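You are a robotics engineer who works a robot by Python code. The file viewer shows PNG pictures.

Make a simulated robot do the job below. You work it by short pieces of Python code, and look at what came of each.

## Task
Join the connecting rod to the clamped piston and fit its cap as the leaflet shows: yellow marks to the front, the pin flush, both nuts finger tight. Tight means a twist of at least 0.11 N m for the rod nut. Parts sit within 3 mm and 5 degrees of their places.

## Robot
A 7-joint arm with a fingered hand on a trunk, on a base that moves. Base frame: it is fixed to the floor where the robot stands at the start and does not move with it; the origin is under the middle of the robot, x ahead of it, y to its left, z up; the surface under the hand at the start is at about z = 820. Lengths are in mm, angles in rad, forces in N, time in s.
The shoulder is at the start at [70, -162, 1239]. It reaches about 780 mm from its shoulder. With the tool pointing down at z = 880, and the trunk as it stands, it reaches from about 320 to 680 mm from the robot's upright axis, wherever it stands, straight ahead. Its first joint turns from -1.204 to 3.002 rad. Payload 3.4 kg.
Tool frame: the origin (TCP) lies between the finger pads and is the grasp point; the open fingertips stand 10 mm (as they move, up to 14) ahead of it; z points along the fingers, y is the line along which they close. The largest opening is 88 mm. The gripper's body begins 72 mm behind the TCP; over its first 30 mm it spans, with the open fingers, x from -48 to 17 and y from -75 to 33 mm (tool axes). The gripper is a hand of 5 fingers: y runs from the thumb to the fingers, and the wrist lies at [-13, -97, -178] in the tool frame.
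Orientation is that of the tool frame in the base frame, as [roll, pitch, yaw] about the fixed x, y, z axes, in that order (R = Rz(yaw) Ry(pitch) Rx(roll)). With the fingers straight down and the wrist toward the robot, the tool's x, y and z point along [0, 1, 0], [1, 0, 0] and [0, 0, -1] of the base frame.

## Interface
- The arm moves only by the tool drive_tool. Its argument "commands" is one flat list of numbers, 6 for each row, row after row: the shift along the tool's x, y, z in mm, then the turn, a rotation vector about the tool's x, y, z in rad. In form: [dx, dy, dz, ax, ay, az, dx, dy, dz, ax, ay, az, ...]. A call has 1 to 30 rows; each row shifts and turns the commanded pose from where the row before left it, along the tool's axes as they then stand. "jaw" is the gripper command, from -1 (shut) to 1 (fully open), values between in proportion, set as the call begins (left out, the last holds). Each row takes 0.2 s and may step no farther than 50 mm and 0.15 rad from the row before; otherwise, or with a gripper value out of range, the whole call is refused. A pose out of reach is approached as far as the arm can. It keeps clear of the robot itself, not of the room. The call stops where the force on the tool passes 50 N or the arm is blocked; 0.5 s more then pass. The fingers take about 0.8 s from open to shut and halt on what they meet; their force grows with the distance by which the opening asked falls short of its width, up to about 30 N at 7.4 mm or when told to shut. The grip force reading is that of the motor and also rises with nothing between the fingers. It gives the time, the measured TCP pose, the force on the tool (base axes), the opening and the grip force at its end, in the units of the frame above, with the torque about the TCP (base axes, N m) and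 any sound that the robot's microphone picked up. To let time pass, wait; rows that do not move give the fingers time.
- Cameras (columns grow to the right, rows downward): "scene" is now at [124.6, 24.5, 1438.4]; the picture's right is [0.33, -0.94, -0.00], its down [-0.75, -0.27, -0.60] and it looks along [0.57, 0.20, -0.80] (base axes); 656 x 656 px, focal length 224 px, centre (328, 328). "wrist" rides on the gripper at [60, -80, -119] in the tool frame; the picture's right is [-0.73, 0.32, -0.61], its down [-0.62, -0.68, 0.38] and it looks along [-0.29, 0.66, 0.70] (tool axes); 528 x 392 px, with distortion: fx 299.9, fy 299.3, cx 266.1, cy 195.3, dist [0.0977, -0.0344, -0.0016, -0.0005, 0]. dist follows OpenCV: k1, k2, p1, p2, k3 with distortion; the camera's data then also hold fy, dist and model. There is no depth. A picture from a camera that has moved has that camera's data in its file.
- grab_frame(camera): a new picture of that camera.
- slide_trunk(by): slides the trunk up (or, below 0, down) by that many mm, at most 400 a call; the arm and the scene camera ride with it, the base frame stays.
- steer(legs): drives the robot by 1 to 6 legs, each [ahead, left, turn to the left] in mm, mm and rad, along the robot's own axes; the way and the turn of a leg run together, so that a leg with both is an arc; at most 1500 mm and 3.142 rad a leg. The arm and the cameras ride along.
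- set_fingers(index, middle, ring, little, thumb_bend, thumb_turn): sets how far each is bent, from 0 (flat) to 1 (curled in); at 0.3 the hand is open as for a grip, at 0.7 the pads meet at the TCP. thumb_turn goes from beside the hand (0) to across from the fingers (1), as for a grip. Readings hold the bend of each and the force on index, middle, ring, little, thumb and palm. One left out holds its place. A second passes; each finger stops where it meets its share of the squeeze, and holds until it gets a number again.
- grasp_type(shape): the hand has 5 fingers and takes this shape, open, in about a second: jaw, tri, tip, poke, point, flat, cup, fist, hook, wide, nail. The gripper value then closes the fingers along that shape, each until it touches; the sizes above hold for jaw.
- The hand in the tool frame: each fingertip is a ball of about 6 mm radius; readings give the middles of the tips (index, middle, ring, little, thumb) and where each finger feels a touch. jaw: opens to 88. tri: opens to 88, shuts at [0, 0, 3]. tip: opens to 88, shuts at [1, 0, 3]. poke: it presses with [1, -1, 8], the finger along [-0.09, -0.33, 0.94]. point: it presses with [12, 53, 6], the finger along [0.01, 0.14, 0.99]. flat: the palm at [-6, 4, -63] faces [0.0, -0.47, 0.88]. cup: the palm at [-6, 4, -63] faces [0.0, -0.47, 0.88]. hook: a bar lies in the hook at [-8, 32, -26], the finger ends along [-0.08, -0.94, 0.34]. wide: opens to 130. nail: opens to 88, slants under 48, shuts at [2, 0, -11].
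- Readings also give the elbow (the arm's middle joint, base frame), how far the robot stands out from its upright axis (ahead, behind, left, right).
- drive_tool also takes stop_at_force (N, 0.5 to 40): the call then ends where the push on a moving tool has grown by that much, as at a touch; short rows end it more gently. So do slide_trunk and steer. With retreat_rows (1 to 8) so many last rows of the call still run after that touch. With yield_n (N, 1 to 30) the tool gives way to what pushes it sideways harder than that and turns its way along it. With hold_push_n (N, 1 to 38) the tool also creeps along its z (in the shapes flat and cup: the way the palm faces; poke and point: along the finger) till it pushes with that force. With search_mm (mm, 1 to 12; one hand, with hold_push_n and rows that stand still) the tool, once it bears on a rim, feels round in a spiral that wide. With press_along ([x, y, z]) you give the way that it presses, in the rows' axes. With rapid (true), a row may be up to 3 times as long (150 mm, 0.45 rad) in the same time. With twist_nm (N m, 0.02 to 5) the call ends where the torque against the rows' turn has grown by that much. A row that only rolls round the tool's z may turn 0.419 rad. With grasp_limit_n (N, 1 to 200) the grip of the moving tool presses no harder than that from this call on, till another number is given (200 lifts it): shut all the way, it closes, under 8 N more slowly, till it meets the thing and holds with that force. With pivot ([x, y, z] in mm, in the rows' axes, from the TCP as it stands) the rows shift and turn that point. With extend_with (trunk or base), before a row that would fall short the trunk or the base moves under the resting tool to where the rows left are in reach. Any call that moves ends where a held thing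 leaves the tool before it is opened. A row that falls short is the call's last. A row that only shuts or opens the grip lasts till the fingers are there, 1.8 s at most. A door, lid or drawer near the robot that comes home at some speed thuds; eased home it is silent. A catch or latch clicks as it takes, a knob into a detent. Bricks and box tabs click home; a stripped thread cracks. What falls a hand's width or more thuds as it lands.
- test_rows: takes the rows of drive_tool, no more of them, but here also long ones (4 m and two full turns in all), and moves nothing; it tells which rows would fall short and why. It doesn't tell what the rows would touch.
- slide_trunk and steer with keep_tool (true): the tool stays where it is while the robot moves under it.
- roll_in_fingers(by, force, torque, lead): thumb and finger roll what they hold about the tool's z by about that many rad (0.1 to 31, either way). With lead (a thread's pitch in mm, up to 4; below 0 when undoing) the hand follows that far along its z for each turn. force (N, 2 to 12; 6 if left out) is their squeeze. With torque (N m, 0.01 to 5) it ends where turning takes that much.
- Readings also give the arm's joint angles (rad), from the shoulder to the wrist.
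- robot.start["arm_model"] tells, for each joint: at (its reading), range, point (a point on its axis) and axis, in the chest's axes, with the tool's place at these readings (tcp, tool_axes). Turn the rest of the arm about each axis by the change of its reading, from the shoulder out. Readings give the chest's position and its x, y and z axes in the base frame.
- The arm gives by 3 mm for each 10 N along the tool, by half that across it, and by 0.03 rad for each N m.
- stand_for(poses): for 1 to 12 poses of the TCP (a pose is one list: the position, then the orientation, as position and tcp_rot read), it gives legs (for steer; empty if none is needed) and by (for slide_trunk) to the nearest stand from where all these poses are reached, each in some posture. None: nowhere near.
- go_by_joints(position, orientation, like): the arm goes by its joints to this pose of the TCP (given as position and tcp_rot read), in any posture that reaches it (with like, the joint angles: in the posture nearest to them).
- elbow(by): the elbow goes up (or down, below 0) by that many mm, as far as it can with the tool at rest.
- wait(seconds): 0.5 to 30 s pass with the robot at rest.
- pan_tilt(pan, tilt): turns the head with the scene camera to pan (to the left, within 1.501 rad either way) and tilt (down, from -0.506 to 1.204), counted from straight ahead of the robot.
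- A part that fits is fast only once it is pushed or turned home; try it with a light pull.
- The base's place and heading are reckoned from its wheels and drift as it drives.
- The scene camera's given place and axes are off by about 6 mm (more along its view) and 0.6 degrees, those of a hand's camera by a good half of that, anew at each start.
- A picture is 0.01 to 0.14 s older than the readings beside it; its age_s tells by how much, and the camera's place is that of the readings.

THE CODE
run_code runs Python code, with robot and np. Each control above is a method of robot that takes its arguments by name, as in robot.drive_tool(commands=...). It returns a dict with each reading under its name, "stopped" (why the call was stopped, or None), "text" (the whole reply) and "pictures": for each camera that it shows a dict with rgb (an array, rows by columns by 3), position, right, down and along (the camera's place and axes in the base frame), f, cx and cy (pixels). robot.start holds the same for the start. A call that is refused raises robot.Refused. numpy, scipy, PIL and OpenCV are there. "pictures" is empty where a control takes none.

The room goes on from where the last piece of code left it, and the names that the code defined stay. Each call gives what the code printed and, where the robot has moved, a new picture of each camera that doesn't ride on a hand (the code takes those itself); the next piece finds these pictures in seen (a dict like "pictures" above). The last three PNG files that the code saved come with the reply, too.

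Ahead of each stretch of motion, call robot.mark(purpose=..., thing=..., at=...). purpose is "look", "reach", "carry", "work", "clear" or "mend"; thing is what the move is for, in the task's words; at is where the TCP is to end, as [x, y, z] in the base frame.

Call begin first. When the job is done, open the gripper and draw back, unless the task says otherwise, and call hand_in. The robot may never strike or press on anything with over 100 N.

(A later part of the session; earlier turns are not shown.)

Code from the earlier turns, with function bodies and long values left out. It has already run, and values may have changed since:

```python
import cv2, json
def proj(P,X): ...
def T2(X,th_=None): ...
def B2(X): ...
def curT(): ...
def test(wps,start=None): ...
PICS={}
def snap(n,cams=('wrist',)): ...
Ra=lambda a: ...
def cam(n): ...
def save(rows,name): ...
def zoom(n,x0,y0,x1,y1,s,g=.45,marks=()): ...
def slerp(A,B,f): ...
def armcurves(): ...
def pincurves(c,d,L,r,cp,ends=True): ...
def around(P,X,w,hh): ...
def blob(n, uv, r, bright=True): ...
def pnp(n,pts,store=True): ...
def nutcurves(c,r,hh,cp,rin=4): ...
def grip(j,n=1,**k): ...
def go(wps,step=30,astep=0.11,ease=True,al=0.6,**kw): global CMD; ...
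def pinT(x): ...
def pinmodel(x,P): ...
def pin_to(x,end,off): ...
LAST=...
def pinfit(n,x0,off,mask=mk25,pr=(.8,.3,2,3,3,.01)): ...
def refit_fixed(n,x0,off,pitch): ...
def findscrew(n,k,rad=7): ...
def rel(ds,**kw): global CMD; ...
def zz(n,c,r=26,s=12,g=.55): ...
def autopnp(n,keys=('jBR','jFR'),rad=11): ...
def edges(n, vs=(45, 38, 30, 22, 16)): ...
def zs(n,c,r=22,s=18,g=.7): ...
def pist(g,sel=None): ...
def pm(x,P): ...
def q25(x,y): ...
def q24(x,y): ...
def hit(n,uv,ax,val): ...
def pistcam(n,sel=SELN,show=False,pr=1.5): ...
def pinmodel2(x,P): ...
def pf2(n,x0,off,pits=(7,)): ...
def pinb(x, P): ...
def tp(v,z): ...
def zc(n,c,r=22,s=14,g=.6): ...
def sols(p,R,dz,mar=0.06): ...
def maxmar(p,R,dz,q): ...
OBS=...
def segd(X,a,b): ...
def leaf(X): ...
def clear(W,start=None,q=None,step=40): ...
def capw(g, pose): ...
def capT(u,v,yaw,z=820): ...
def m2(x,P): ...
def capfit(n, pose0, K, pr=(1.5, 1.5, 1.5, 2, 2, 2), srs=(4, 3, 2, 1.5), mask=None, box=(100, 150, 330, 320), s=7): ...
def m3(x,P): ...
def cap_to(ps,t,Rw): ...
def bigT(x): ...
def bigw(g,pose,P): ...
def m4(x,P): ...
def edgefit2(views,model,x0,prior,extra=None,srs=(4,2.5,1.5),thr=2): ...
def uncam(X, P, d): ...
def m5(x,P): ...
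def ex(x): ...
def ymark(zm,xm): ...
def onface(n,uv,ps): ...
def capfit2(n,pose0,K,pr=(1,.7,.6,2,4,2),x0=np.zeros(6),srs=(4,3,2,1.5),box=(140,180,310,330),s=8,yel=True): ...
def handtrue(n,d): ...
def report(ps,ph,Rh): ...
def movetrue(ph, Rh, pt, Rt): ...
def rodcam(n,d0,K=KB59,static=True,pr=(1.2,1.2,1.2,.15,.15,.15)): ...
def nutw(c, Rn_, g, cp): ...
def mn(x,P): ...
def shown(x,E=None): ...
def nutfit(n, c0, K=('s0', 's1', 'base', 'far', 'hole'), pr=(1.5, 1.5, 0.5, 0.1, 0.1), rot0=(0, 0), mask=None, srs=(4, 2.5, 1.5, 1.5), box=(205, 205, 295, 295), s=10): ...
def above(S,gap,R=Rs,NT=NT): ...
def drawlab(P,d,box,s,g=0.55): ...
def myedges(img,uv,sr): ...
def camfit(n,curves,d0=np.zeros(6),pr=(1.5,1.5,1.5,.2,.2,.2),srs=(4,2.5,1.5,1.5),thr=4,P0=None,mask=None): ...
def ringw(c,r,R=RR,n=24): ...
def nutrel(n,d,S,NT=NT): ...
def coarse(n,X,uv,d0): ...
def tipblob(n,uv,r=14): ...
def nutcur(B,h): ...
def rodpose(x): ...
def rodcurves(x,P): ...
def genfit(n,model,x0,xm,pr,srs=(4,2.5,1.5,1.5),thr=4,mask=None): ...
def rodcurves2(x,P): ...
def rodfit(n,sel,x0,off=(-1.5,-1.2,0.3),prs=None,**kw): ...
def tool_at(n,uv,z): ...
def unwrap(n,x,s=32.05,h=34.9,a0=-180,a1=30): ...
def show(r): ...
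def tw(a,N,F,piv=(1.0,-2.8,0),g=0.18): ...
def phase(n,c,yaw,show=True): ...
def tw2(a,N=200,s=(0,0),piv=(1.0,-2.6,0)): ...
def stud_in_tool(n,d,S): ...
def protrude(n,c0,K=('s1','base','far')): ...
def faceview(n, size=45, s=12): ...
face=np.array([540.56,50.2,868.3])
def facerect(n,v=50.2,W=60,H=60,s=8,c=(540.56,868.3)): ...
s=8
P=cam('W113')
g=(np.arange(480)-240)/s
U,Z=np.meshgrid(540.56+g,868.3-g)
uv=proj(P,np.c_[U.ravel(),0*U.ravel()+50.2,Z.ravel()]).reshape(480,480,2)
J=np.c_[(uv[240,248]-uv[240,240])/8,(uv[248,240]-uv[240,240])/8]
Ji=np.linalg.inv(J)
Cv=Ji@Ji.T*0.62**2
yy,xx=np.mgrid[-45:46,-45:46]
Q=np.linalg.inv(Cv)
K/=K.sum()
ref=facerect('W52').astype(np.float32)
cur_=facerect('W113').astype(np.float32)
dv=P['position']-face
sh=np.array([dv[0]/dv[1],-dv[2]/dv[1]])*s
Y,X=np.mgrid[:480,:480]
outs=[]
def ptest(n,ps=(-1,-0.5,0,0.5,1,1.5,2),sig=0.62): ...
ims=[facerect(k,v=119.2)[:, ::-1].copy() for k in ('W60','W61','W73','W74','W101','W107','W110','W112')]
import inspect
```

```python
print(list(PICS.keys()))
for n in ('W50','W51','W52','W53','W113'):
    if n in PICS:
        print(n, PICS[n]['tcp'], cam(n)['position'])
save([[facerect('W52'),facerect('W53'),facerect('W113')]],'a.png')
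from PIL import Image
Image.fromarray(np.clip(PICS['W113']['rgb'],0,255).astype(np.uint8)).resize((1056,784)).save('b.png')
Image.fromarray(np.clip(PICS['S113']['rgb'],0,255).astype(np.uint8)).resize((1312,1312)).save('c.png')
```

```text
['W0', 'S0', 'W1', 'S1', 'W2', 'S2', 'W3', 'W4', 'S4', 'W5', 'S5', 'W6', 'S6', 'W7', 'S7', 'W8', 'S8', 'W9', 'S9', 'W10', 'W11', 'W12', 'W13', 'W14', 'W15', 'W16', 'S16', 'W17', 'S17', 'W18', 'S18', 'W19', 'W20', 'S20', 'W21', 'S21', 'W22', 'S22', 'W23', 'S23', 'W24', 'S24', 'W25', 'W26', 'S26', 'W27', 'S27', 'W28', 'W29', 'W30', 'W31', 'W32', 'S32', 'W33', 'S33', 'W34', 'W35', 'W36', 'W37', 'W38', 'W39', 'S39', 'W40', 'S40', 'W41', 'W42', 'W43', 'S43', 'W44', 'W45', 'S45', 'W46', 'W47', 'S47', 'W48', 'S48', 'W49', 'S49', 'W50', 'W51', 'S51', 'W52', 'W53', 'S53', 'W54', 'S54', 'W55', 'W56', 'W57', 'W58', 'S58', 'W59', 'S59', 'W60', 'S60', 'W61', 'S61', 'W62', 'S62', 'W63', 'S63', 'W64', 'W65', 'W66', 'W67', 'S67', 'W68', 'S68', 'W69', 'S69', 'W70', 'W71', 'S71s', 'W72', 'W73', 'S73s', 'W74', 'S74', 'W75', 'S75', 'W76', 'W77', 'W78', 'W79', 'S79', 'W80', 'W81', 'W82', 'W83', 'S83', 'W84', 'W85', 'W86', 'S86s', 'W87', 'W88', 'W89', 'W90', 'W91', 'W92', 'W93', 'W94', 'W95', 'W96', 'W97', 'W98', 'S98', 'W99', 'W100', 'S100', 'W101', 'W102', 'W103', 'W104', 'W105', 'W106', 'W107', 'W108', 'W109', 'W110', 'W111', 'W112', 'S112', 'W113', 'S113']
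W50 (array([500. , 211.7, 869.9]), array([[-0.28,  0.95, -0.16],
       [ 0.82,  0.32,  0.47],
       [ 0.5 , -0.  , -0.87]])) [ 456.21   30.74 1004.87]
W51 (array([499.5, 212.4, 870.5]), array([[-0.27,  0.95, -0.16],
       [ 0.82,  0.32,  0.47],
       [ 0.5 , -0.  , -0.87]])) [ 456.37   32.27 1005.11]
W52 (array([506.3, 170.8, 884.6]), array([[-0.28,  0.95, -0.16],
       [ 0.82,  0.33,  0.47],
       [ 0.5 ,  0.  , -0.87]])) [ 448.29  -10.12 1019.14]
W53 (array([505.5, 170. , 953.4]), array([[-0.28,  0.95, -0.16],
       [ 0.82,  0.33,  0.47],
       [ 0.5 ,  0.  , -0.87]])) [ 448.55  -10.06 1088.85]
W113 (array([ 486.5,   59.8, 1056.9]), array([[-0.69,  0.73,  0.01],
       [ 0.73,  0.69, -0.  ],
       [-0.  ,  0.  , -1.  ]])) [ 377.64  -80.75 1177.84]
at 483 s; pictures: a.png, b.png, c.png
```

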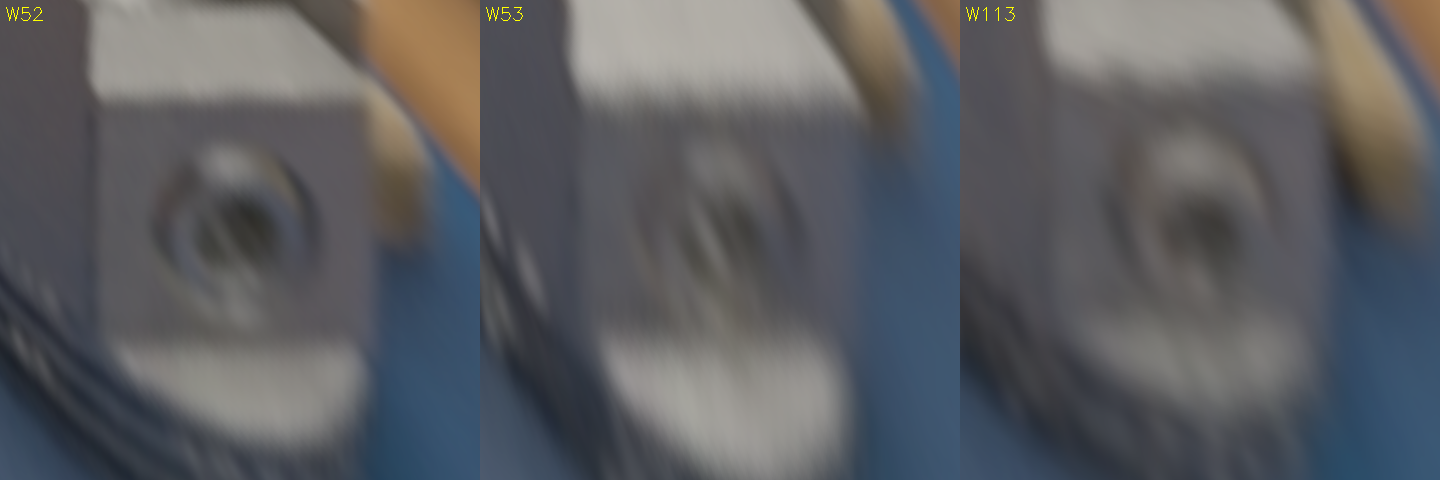

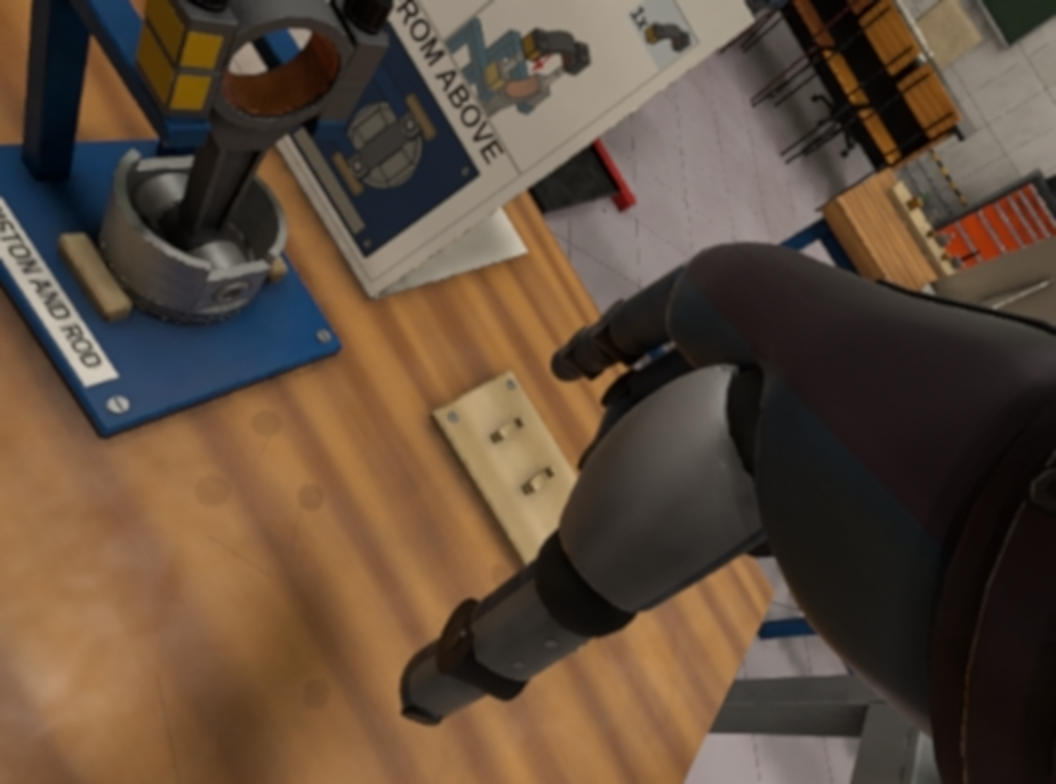

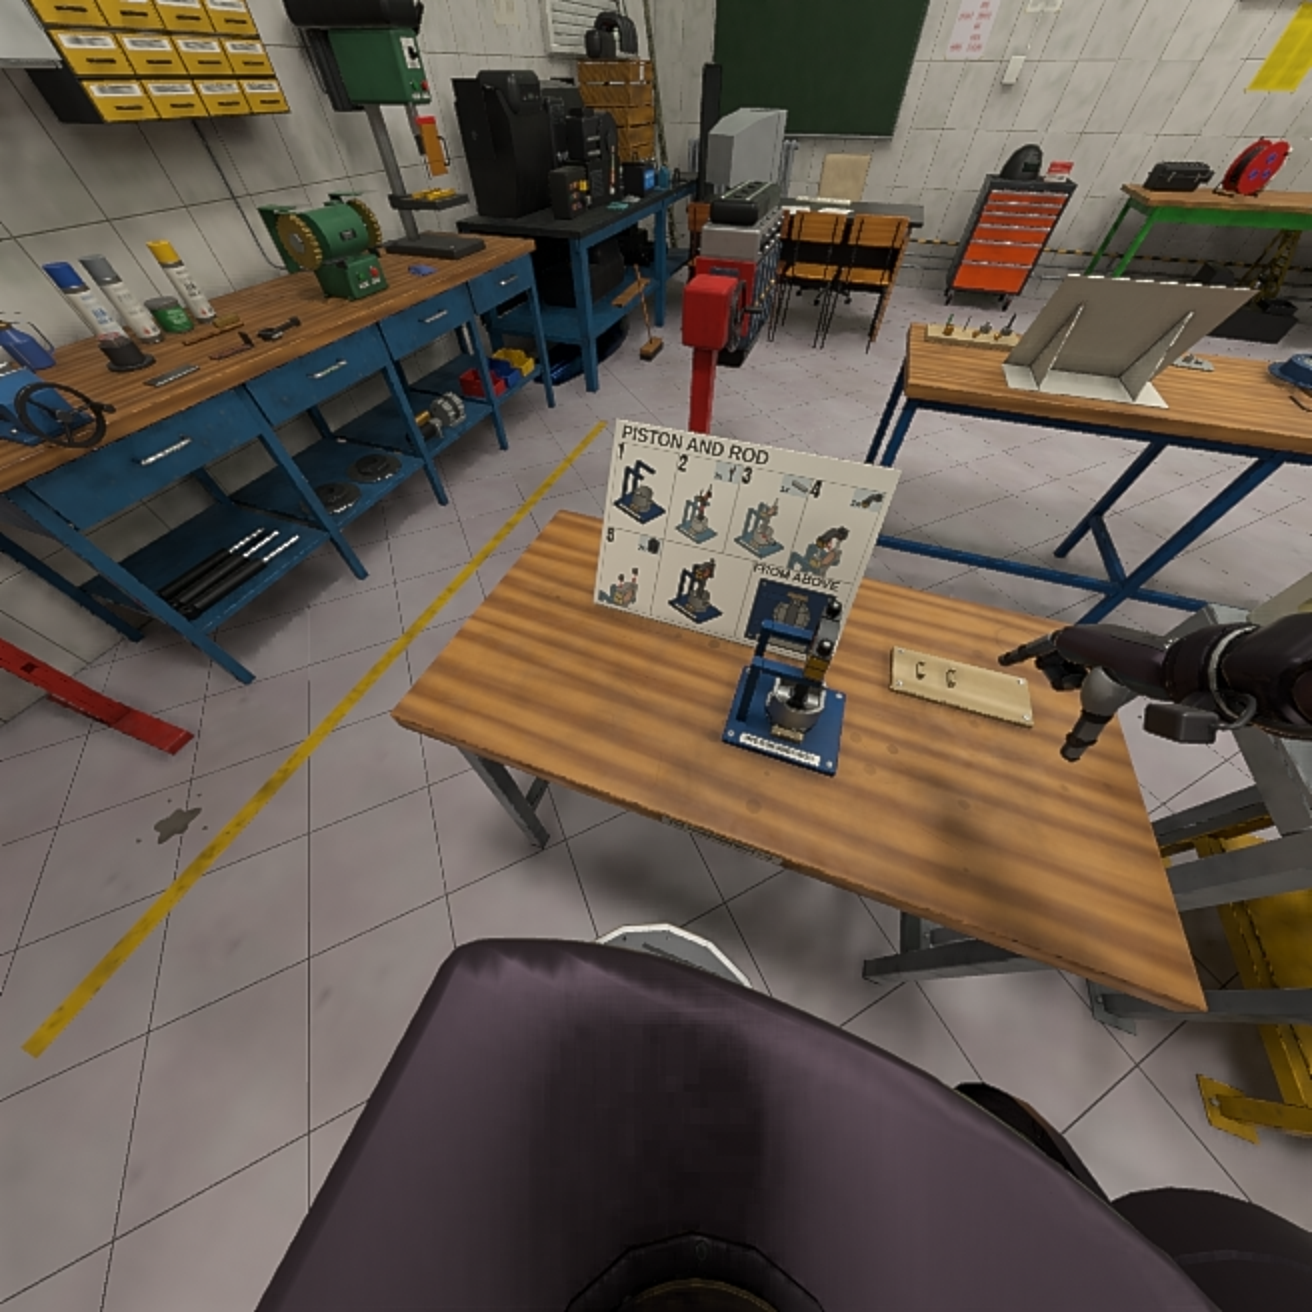

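```python
for n in ('W48','W49','W50','W51','W52'):
    r=PICS[n]['read']; p,R=PICS[n]['tcp']
    print(n, T2(p).round(1)); print(r['text'][:900]); print()
print(LAST['text'])
a=[cv2.resize(np.clip(PICS[n]['rgb'],0,255).astype(np.uint8),None,fx=1.8,fy=1.8,interpolation=cv2.INTER_CUBIC) for n in ('W49','W50','W51','W52')]
save([a[:2],a[2:]],'a.png')
```

```text
W48 [541.6 -22.9 871.4]
clock: 89.8
position: [520.2, 152.4, 871.4]
tcp_rot: [-3.139, -0.526, 1.895]
force: [-0.7, 0.3, -0.1]
wrist_torque: [0.01, 0.0, 0.0]
gripper_width: 34.1
finger_force: 0.1
shape: tip
bend: [0.55, 0.93, 0.95, 0.96, 0.55, 1.0]
finger forces: [0.0, 0.1, 0.0, 0.0, 0.0, 0.0]
fingertips: [[-0.2, 22.9, 2.8], [-7.4, -4.0, -39.9], [-20.5, -5.4, -46.9], [-31.1, -7.0, -52.0], [0.7, -23.2, 1.5]]
joint angles: [1.58, 1.08, -2.011, 1.963, -2.302, 0.456, -1.628]
elbow: [357.1, -188.3, 1125.6]
joints allow a turn about the tool's z of: [2.443, -1.92]
trunk travel left (down, up): [-622.0, 318.0]
robot x, y, heading: [-3.4, 136.8, 0.329]
stands out: [546.0, 261.0, 261.0, 496.0]
chest position: [-2.7, 133.5, 1134.9]
chest axes: [[0.9474, 0.3201, -0.0006], [-0.3201, 0.9474, 0.0019], [0.0012, -0.0017, 1.0]]
head pan, tilt: [0.34, 0.922]

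W49 [541.3  34.8 870. ]
clock: 93.2
position: [501.4, 206.9, 870.0]
tcp_rot: [-3.139, -0.524, 1.893]
force: [-0.4, -0.8, 0.3]
wrist_torque: [-0.02, -0.04, -0.04]
gripper_width: 0.0
finger_force: 15.1
shape: tip
bend: [0.71, 1.0, 1.0, 1.0, 0.72, 1.0]
finger forces: [0.0, 0.0, 0.0, 0.0, 0.0, 0.0]
fingertips: [[2.6, 1.4, 3.3], [-7.1, -2.8, -48.9], [-20.9, -3.8, -55.2], [-31.2, -4.9, -58.9], [-4.0, -1.2, 1.6]]
joint angles: [1.475, 0.958, -1.883, 2.012, -2.459, 0.614, -1.435]
elbow: [378.6, -159.8, 1109.2]
joints allow a turn about the tool's z of: [2.618, -2.094]
trunk travel left (down, up): [-622.0, 318.0]
robot x, y, heading: [-3.4, 136.8, 0.329]
stands out: [538.0, 261.0, 261.0, 470.0]
chest position: [-2.6, 133.6, 1134.9]
chest axes: [[0.9474, 0.3201, -0.0007], [-0.3201, 0.9474, 0.0019], [0.0013, -0.0016, 1.0]]
head pan, tilt: [0.34, 0.922]

W50 [541.5  39.8 869.9]
clock: 94.5
position: [500.0, 211.7, 869.9]
tcp_rot: [-3.139, -0.524, 1.895]
force: [-0.7, 0.5, -0.4]
mean force: [0.04, 0.0, 0.08]
wrist_torque: [0.02, -0.03, 0.03]
gripper_width: 0.0
finger_force: 14.8
shape: tip
bend: [0.71, 1.0, 1.0, 1.0, 0.7, 1.0]
finger forces: [0.0, 0.1, 0.1, 0.0, 0.0, 0.0]
fingertips: [[2.6, 1.4, 3.3], [-7.1, -2.8, -48.9], [-20.5, -3.0, -54.7], [-31.2, -4.9, -58.9], [-4.0, -1.2, 1.6]]
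joint angles: [1.48, 0.939, -1.897, 2.011, -2.487, 0.618, -1.4]
elbow: [378.2, -148.7, 1113.2]
joints allow a turn about the tool's z of: [2.618, -2.094]
trunk travel left (down, up): [-622.0, 318.0]
robot x, y, heading: [-3.4, 136.8, 0.329]
stands out: [538.0, 261.0, 261.0, 466.0]
chest position: [-3.2, 132.4, 1138.6]
chest axes: [[0.9474, 0.3201, -0.0007], [-0.3201, 0.9474, 0.0018], [0.0013, -0.0015, 1.0]]
head pan, tilt: [0.34, 0.922]

W51 [541.3  40.6 870.5]
clock: 95.5
position: [499.5, 212.4, 870.5]
tcp_rot: [-3.139, -0.524, 1.893]
force: [0.1, -0.7, 0.0]
mean force: [0.23, -0.42, -0.18]
wrist_torque: [-0.01, 0.01, 0.03]
gripper_width: 0.0
finger_force: 14.7
shape: tip
bend: [0.71, 1.0, 1.0, 1.0, 0.7, 1.0]
finger forces: [0.0, 0.0, 0.0, 0.1, 0.1, 0.0]
fingertips: [[2.6, 1.4, 3.3], [-7.1, -2.8, -48.9], [-20.5, -3.0, -54.7], [-31.2, -4.9, -58.9], [-4.0, -1.2, 1.6]]
joint angles: [1.478, 0.935, -1.895, 2.011, -2.487, 0.621, -1.396]
elbow: [377.9, -150.5, 1107.5]
joints allow a turn about the tool's z of: [2.618, -2.094]
trunk travel left (down, up): [-622.0, 318.0]
robot x, y, heading: [-3.4, 136.8, 0.329]
stands out: [538.0, 261.0, 261.0, 465.0]
chest position: [-3.3, 132.4, 1138.6]
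chest axes: [[0.9474, 0.3201, -0.0007], [-0.3201, 0.9474, 0.0018], [0.0013, -0.0015, 1.0]]
head pan, tilt: [0.34, 0.922]

W52 [534.3  -1.  884.6]
clock: 96.9
position: [506.3, 170.8, 884.6]
tcp_rot: [3.139, -0.522, 1.904]
force: [0.4, -0.6, 0.2]
wrist_torque: [0.0, 0.03, -0.01]
gripper_width: 0.0
finger_force: 15.0
shape: tip
bend: [0.71, 1.0, 1.0, 1.0, 0.7, 1.0]
finger forces: [0.1, 0.0, 0.1, 0.0, 0.0, 0.0]
fingertips: [[2.6, 1.4, 3.3], [-7.1, -2.8, -48.9], [-20.5, -3.0, -54.7], [-31.2, -4.9, -58.9], [-4.0, -1.2, 1.6]]
joint angles: [1.564, 1.063, -1.955, 2.037, -2.354, 0.545, -1.559]
elbow: [360.3, -184.0, 1126.4]
joints allow a turn about the tool's z of: [2.443, -1.92]
trunk travel left (down, up): [-622.0, 318.0]
robot x, y, heading: [-3.4, 136.8, 0.329]
stands out: [531.0, 261.0, 261.0, 491.0]
chest position: [-3.3, 132.3, 1138.6]
chest axes: [[0.9474, 0.3201, -0.0006], [-0.3201, 0.9474, 0.0019], [0.0012, -0.0016, 1.0]]
head pan, tilt: [0.34, 0.922]

clock: 483.1
position: [486.5, 59.8, 1056.9]
tcp_rot: [3.138, 0.004, 2.329]
force: [0.1, 0.2, 0.6]
wrist_torque: [-0.01, -0.03, -0.03]
gripper_width: 82.9
finger_force: 0.1
shape: tip
bend: [0.3, 0.93, 0.95, 0.96, 0.34, 0.98]
finger forces: [0.1, 0.0, 0.0, 0.0, 0.0, 0.1]
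fingertips: [[-0.3, 50.2, 2.0], [-7.7, -3.6, -40.1], [-21.0, -6.1, -45.7], [-31.4, -7.1, -51.5], [0.0, -50.1, 1.4]]
joint angles: [2.173, 1.314, -2.138, 2.206, -1.759, 0.92, -2.613]
elbow: [292.5, -241.4, 1249.9]
joints allow a turn about the tool's z of: [1.745, -0.175]
trunk travel left (down, up): [-693.0, 247.0]
robot x, y, heading: [-3.4, 136.8, 0.329]
stands out: [495.0, 261.0, 261.0, 527.0]
chest position: [-2.4, 133.4, 1204.1]
chest axes: [[0.9474, 0.32, -0.0004], [-0.32, 0.9474, 0.002], [0.001, -0.0018, 1.0]]
head pan, tilt: [0.34, 0.922]
at 483 s; pictures: a.png
```

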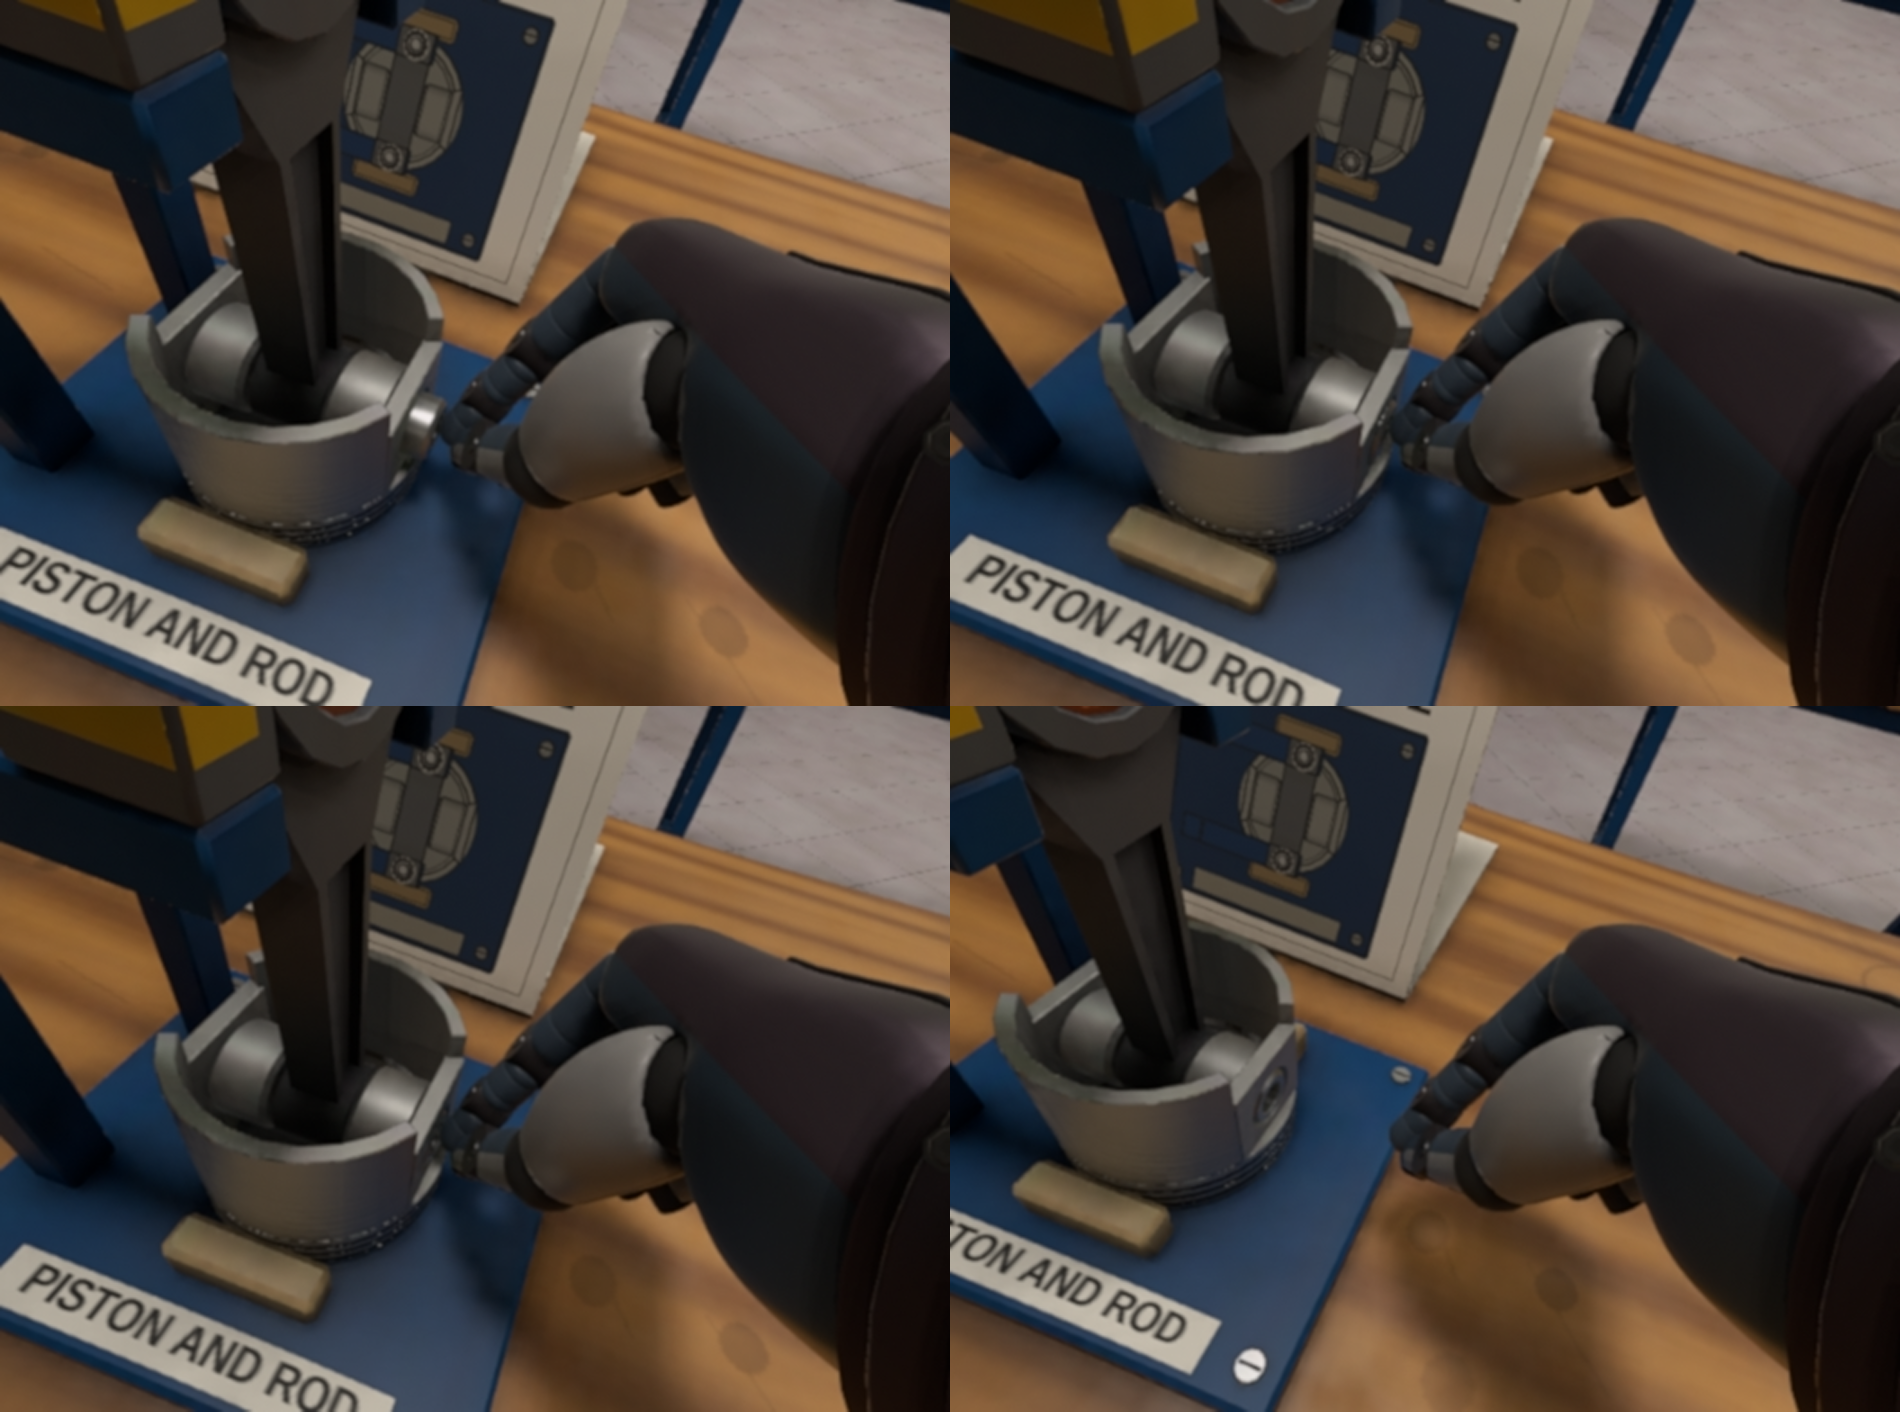

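```python
R30=Ra(30)
W=[(np.array([515,-45,950.]),slerp(curT()[1],R30,0.7)),(np.array([534.3,-1,884.6]),R30)]
print(test(W))
print(test(W+[(np.array([541.3,30,870.]),R30),(np.array([541.3,40.6,870.3]),R30)]))
q=clear(W+[(np.array([541.3,30,870.]),R30),(np.array([541.3,40.6,870.3]),R30)],start=curT()); print(q)
print(OBS.min(0),OBS.max(0))
```

```text
every row is in reach
fingertips at the last pose, as now bent (base frame): [[553.0, 187.0, 881.0], [511.0, 144.0, 914.0], [514.0, 129.0, 912.0], [517.0, 117.0, 913.0], [459.0, 154.0, 882.0]]
{'stopped': None, 'text': 'every row is in reach\nfingertips at the last pose, as now bent (base frame): [[553.0, 187.0, 881.0], [511.0, 144.0, 914.0], [514.0, 129.0, 912.0], [517.0, 117.0, 913.0], [459.0, 154.0, 882.0]]', 'every row is in reach': '', 'fingertips at the last pose, as now bent (base frame)': [[553.0, 187.0, 881.0], [511.0, 144.0, 914.0], [514.0, 129.0, 912.0], [517.0, 117.0, 913.0], [459.0, 154.0, 882.0]], 'pictures': {}}
every row is in reach
fingertips at the last pose, as now bent (base frame): [[547.0, 228.0, 867.0], [504.0, 185.0, 900.0], [507.0, 170.0, 898.0], [510.0, 159.0, 898.0], [452.0, 195.0, 868.0]]
{'stopped': None, 'text': 'every row is in reach\nfingertips at the last pose, as now bent (base frame): [[547.0, 228.0, 867.0], [504.0, 185.0, 900.0], [507.0, 170.0, 898.0], [510.0, 159.0, 898.0], [452.0, 195.0, 868.0]]', 'every row is in reach': '', 'fingertips at the last pose, as now bent (base frame)': [[547.0, 228.0, 867.0], [504.0, 185.0, 900.0], [507.0, 170.0, 898.0], [510.0, 159.0, 898.0], [452.0, 195.0, 868.0]], 'pictures': {}}
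[ 490.  -84. 1026.] 0.1 forearm 305 wrist 236 hand 144 leaflet 999 elbow [ 215. -322. 1244.]
[500. -68. 995.] 0.1 forearm 279 wrist 214 hand 127 leaflet 999 elbow [ 232. -317. 1236.]
[510. -53. 965.] 0.2 forearm 256 wrist 196 hand 106 leaflet 999 elbow [ 249. -309. 1223.]
[519. -35. 935.] 0.2 forearm 234 wrist 178 hand 79 leaflet 999 elbow [ 267. -300. 1204.]
[528. -15. 906.] 0.1 forearm 212 wrist 154 hand 58 leaflet 999 elbow [ 282. -289. 1178.]
[536.   8. 881.] 0.0 forearm 185 wrist 132 hand 42 leaflet 999 elbow [ 296. -275. 1151.]
[541.  41. 870.] 0.1 forearm 151 wrist 99 hand 34 leaflet 77 elbow [ 315. -255. 1135.]
[ 1.28  0.89 -1.87  1.88 -2.69  0.54 -1.32]
[501.    47.05 835.  ] [ 580.  160. 1031.]
at 483 s; pictures: scene
```

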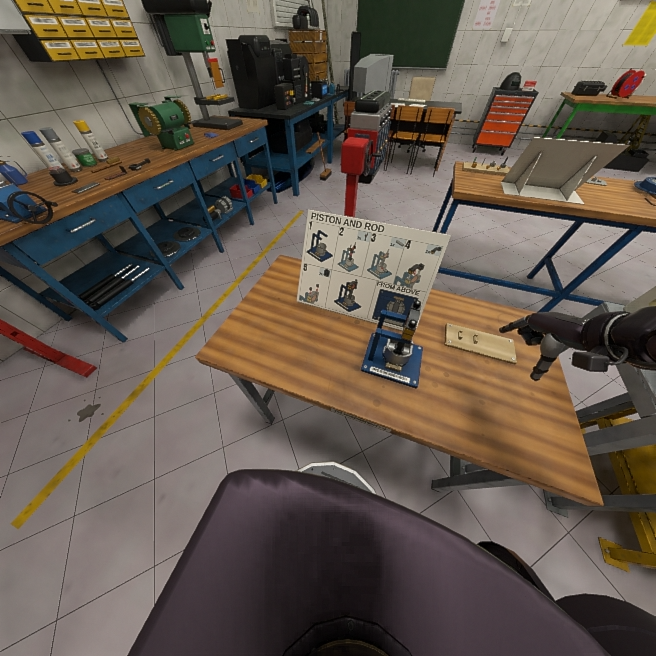

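```python
robot.mark(purpose='mend',thing='pin (crept out about 1 mm; press flush again)',at=B2(np.array([541.3,40.6,870.3])).tolist())
CMD=None
r=go(W,step=28,jaw=-1,grasp_limit_n=15)
show(r)
snap('114')
print(curT()[0], cam('W114')['position'])
ptest('W114'); ptest('W52')
a=[cv2.resize(np.clip(PICS[n]['rgb'],0,255).astype(np.uint8),None,fx=1.8,fy=1.8,interpolation=cv2.INTER_CUBIC) for n in ('W52','W114')]
save([a],'a.png')
save([[zoom('W52',130,160,230,270,9),zoom('W114',130,160,230,270,9)]],'b.png')
print(LAST['text'])
```

```text
stop: None | pos [534.14  -1.87 883.7 ] rot(deg vs down) [30.02  0.43  0.11] | F [-0.6  -0.22  0.  ] T [-0.01  0.03  0.  ] | w 24.1 gf 0.1 [0.0, 0.0, 0.0, 0.0, 0.0, 0.1] | q [1.33, 1.011, -1.887, 1.915, -2.567, 0.469, -1.463] chest z 1204.1 t 485.3
    joints allow a turn about the tool's z of : [2.618, -2.094]
   tool F [-0.2 -0.6 -0.1] Tz 0.013 tips [-0.3, 16.0, 2.8]  [0.0, -20.9, 2.3]
[534.14  -1.87 883.7 ] [ 450.52  -11.47 1019.2 ]
W114 (54, 48) {-1: np.float64(0.13), -0.5: np.float64(0.32), 0: np.float64(0.52), 0.5: np.float64(0.75), 1: np.float64(0.87), 1.5: np.float64(0.87), 2: np.float64(0.77)}
W52 (40, 40) {-1: np.float64(0.79), -0.5: np.float64(0.95), 0: np.float64(1.0), 0.5: np.float64(0.92), 1: np.float64(0.73), 1.5: np.float64(0.51), 2: np.float64(0.31)}
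clock: 485.3
position: [506.4, 169.9, 883.7]
tcp_rot: [-3.134, -0.524, 1.898]
force: [-0.5, -0.4, 0.0]
wrist_torque: [-0.02, 0.02, 0.0]
gripper_width: 24.1
finger_force: 0.1
shape: tip
bend: [0.61, 0.93, 0.95, 0.96, 0.58, 1.0]
finger forces: [0.0, 0.0, 0.0, 0.0, 0.0, 0.1]
fingertips: [[-0.3, 16.0, 2.8], [-7.7, -3.6, -40.1], [-21.0, -6.1, -45.7], [-31.4, -7.1, -51.5], [0.0, -20.9, 2.3]]
joint angles: [1.33, 1.011, -1.887, 1.915, -2.567, 0.469, -1.463]
elbow: [363.9, -173.3, 1152.0]
joints allow a turn about the tool's z of: [2.618, -2.094]
trunk travel left (down, up): [-693.0, 247.0]
robot x, y, heading: [-3.4, 136.8, 0.329]
stands out: [533.0, 261.0, 261.0, 482.0]
chest position: [-2.2, 133.6, 1204.1]
chest axes: [[0.9474, 0.32, -0.0006], [-0.32, 0.9474, 0.0019], [0.0012, -0.0016, 1.0]]
head pan, tilt: [0.34, 0.922]
at 486 s; pictures: scene, a.png, b.png
```

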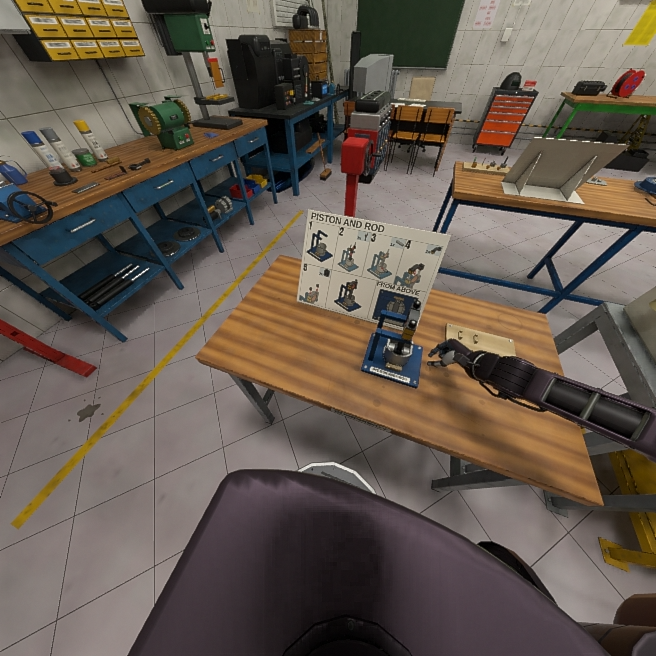

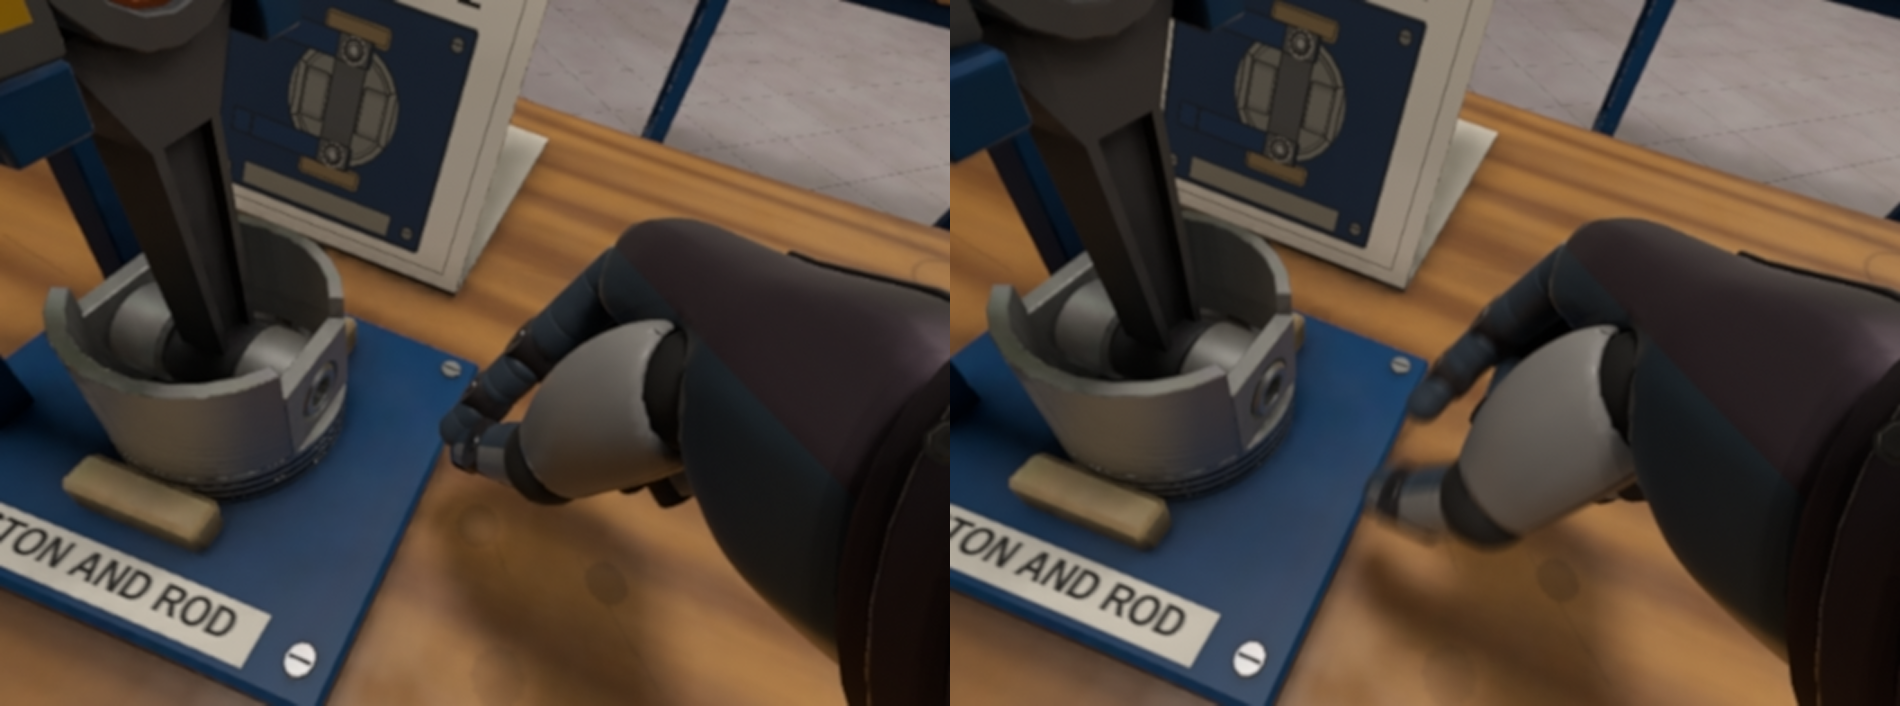

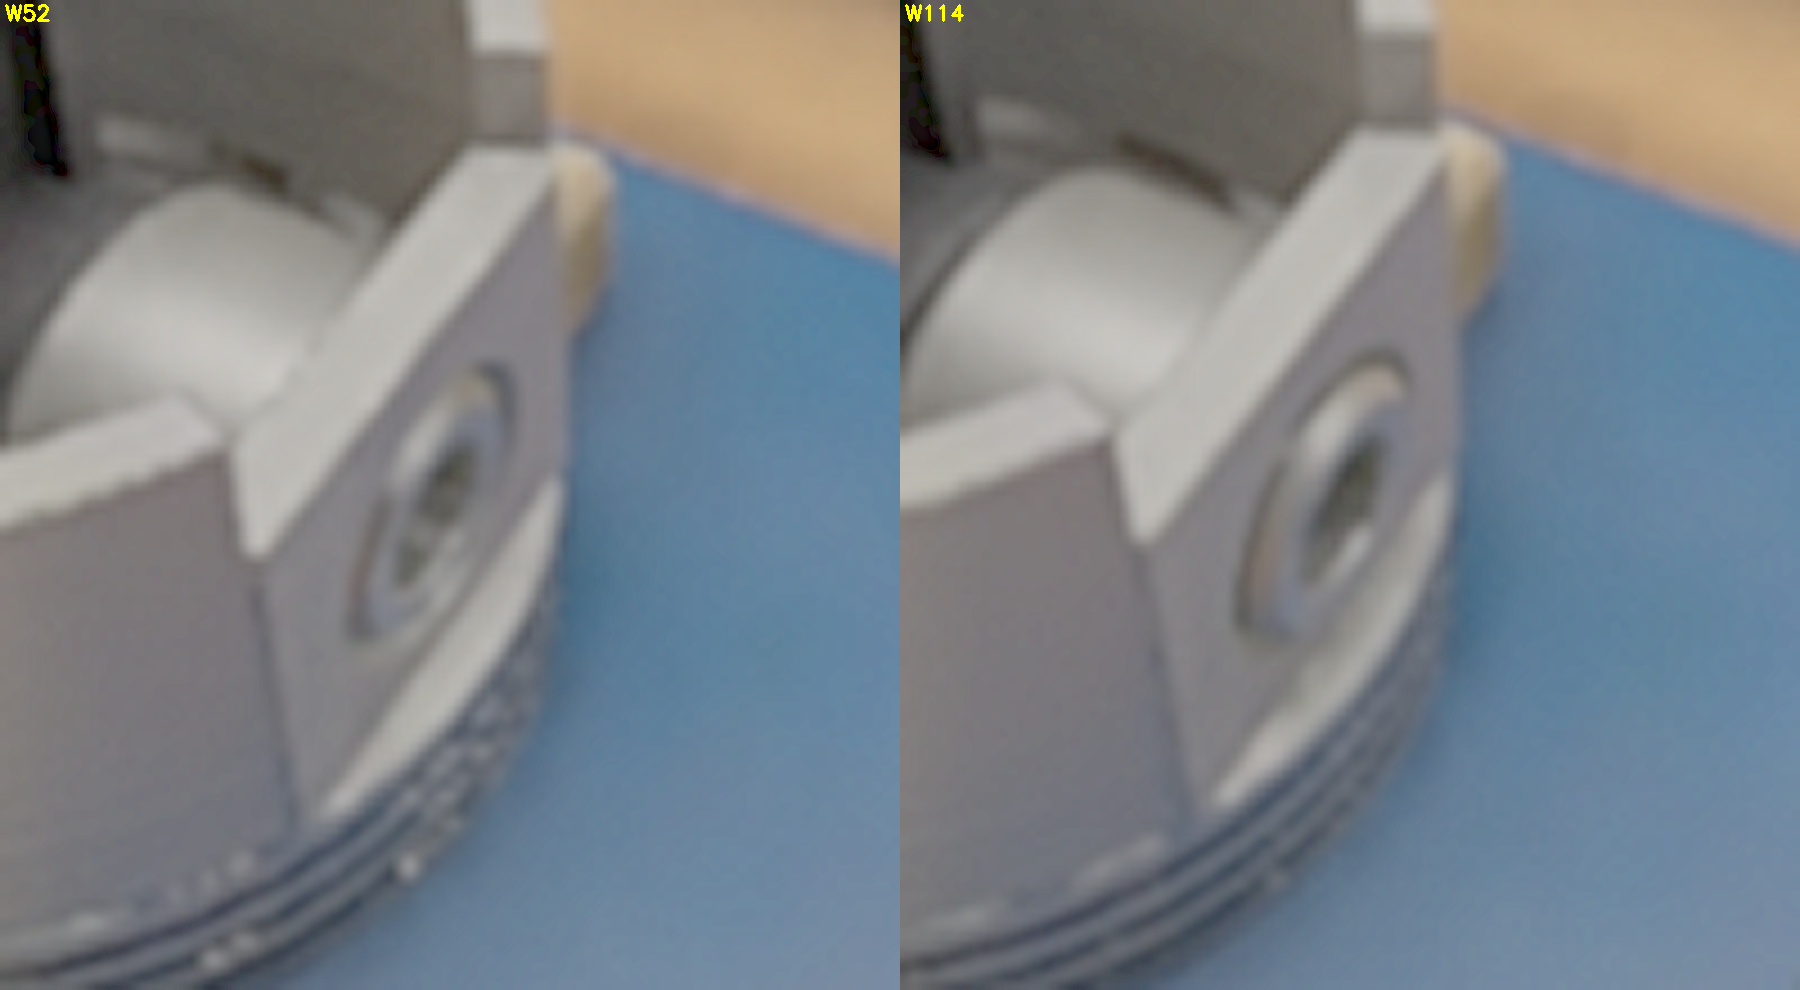

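```python
r=go([(np.array([540.,20,873.]),R30),(np.array([541.0,35.0,870.3]),R30)],step=10)
show(r)
snap('115')
print(LAST['fingertips'],LAST['gripper_width'])
a=[cv2.resize(np.clip(PICS[n]['rgb'],0,255).astype(np.uint8),None,fx=1.8,fy=1.8,interpolation=cv2.INTER_CUBIC) for n in ('W49','W115')]
save([a],'a.png')
save([[zoom('W49',190,180,290,290,6),zoom('W115',190,180,290,290,6),zoom('W51',190,180,290,290,6)]],'b.png')
```

```text
stop: None | pos [540.16  35.48 870.1 ] rot(deg vs down) [29.91  0.45  0.02] | F [-0.19 -0.88  0.4 ] T [0.01 0.01 0.01] | w 0.3 gf 14.8 [0.1, 0.0, 0.0, 0.0, 0.0, 0.0] | q [1.258, 0.899, -1.836, 1.876, -2.66, 0.538, -1.37] chest z 1205.8 t 487.7
    joints allow a turn about the tool's z of : [2.618, -2.094]
   tool F [-0.6 -0.2 -0.8] Tz -0.006 tips [2.2, 0.5, 2.7]  [-2.1, -6.2, 3.0]
[[2.2, 0.5, 2.7], [-7.2, -2.4, -41.2], [-21.1, -5.7, -48.4], [-29.9, -7.4, -53.9], [-2.1, -6.2, 3.0]] 0.3
at 488 s; pictures: scene, a.png, b.png
```

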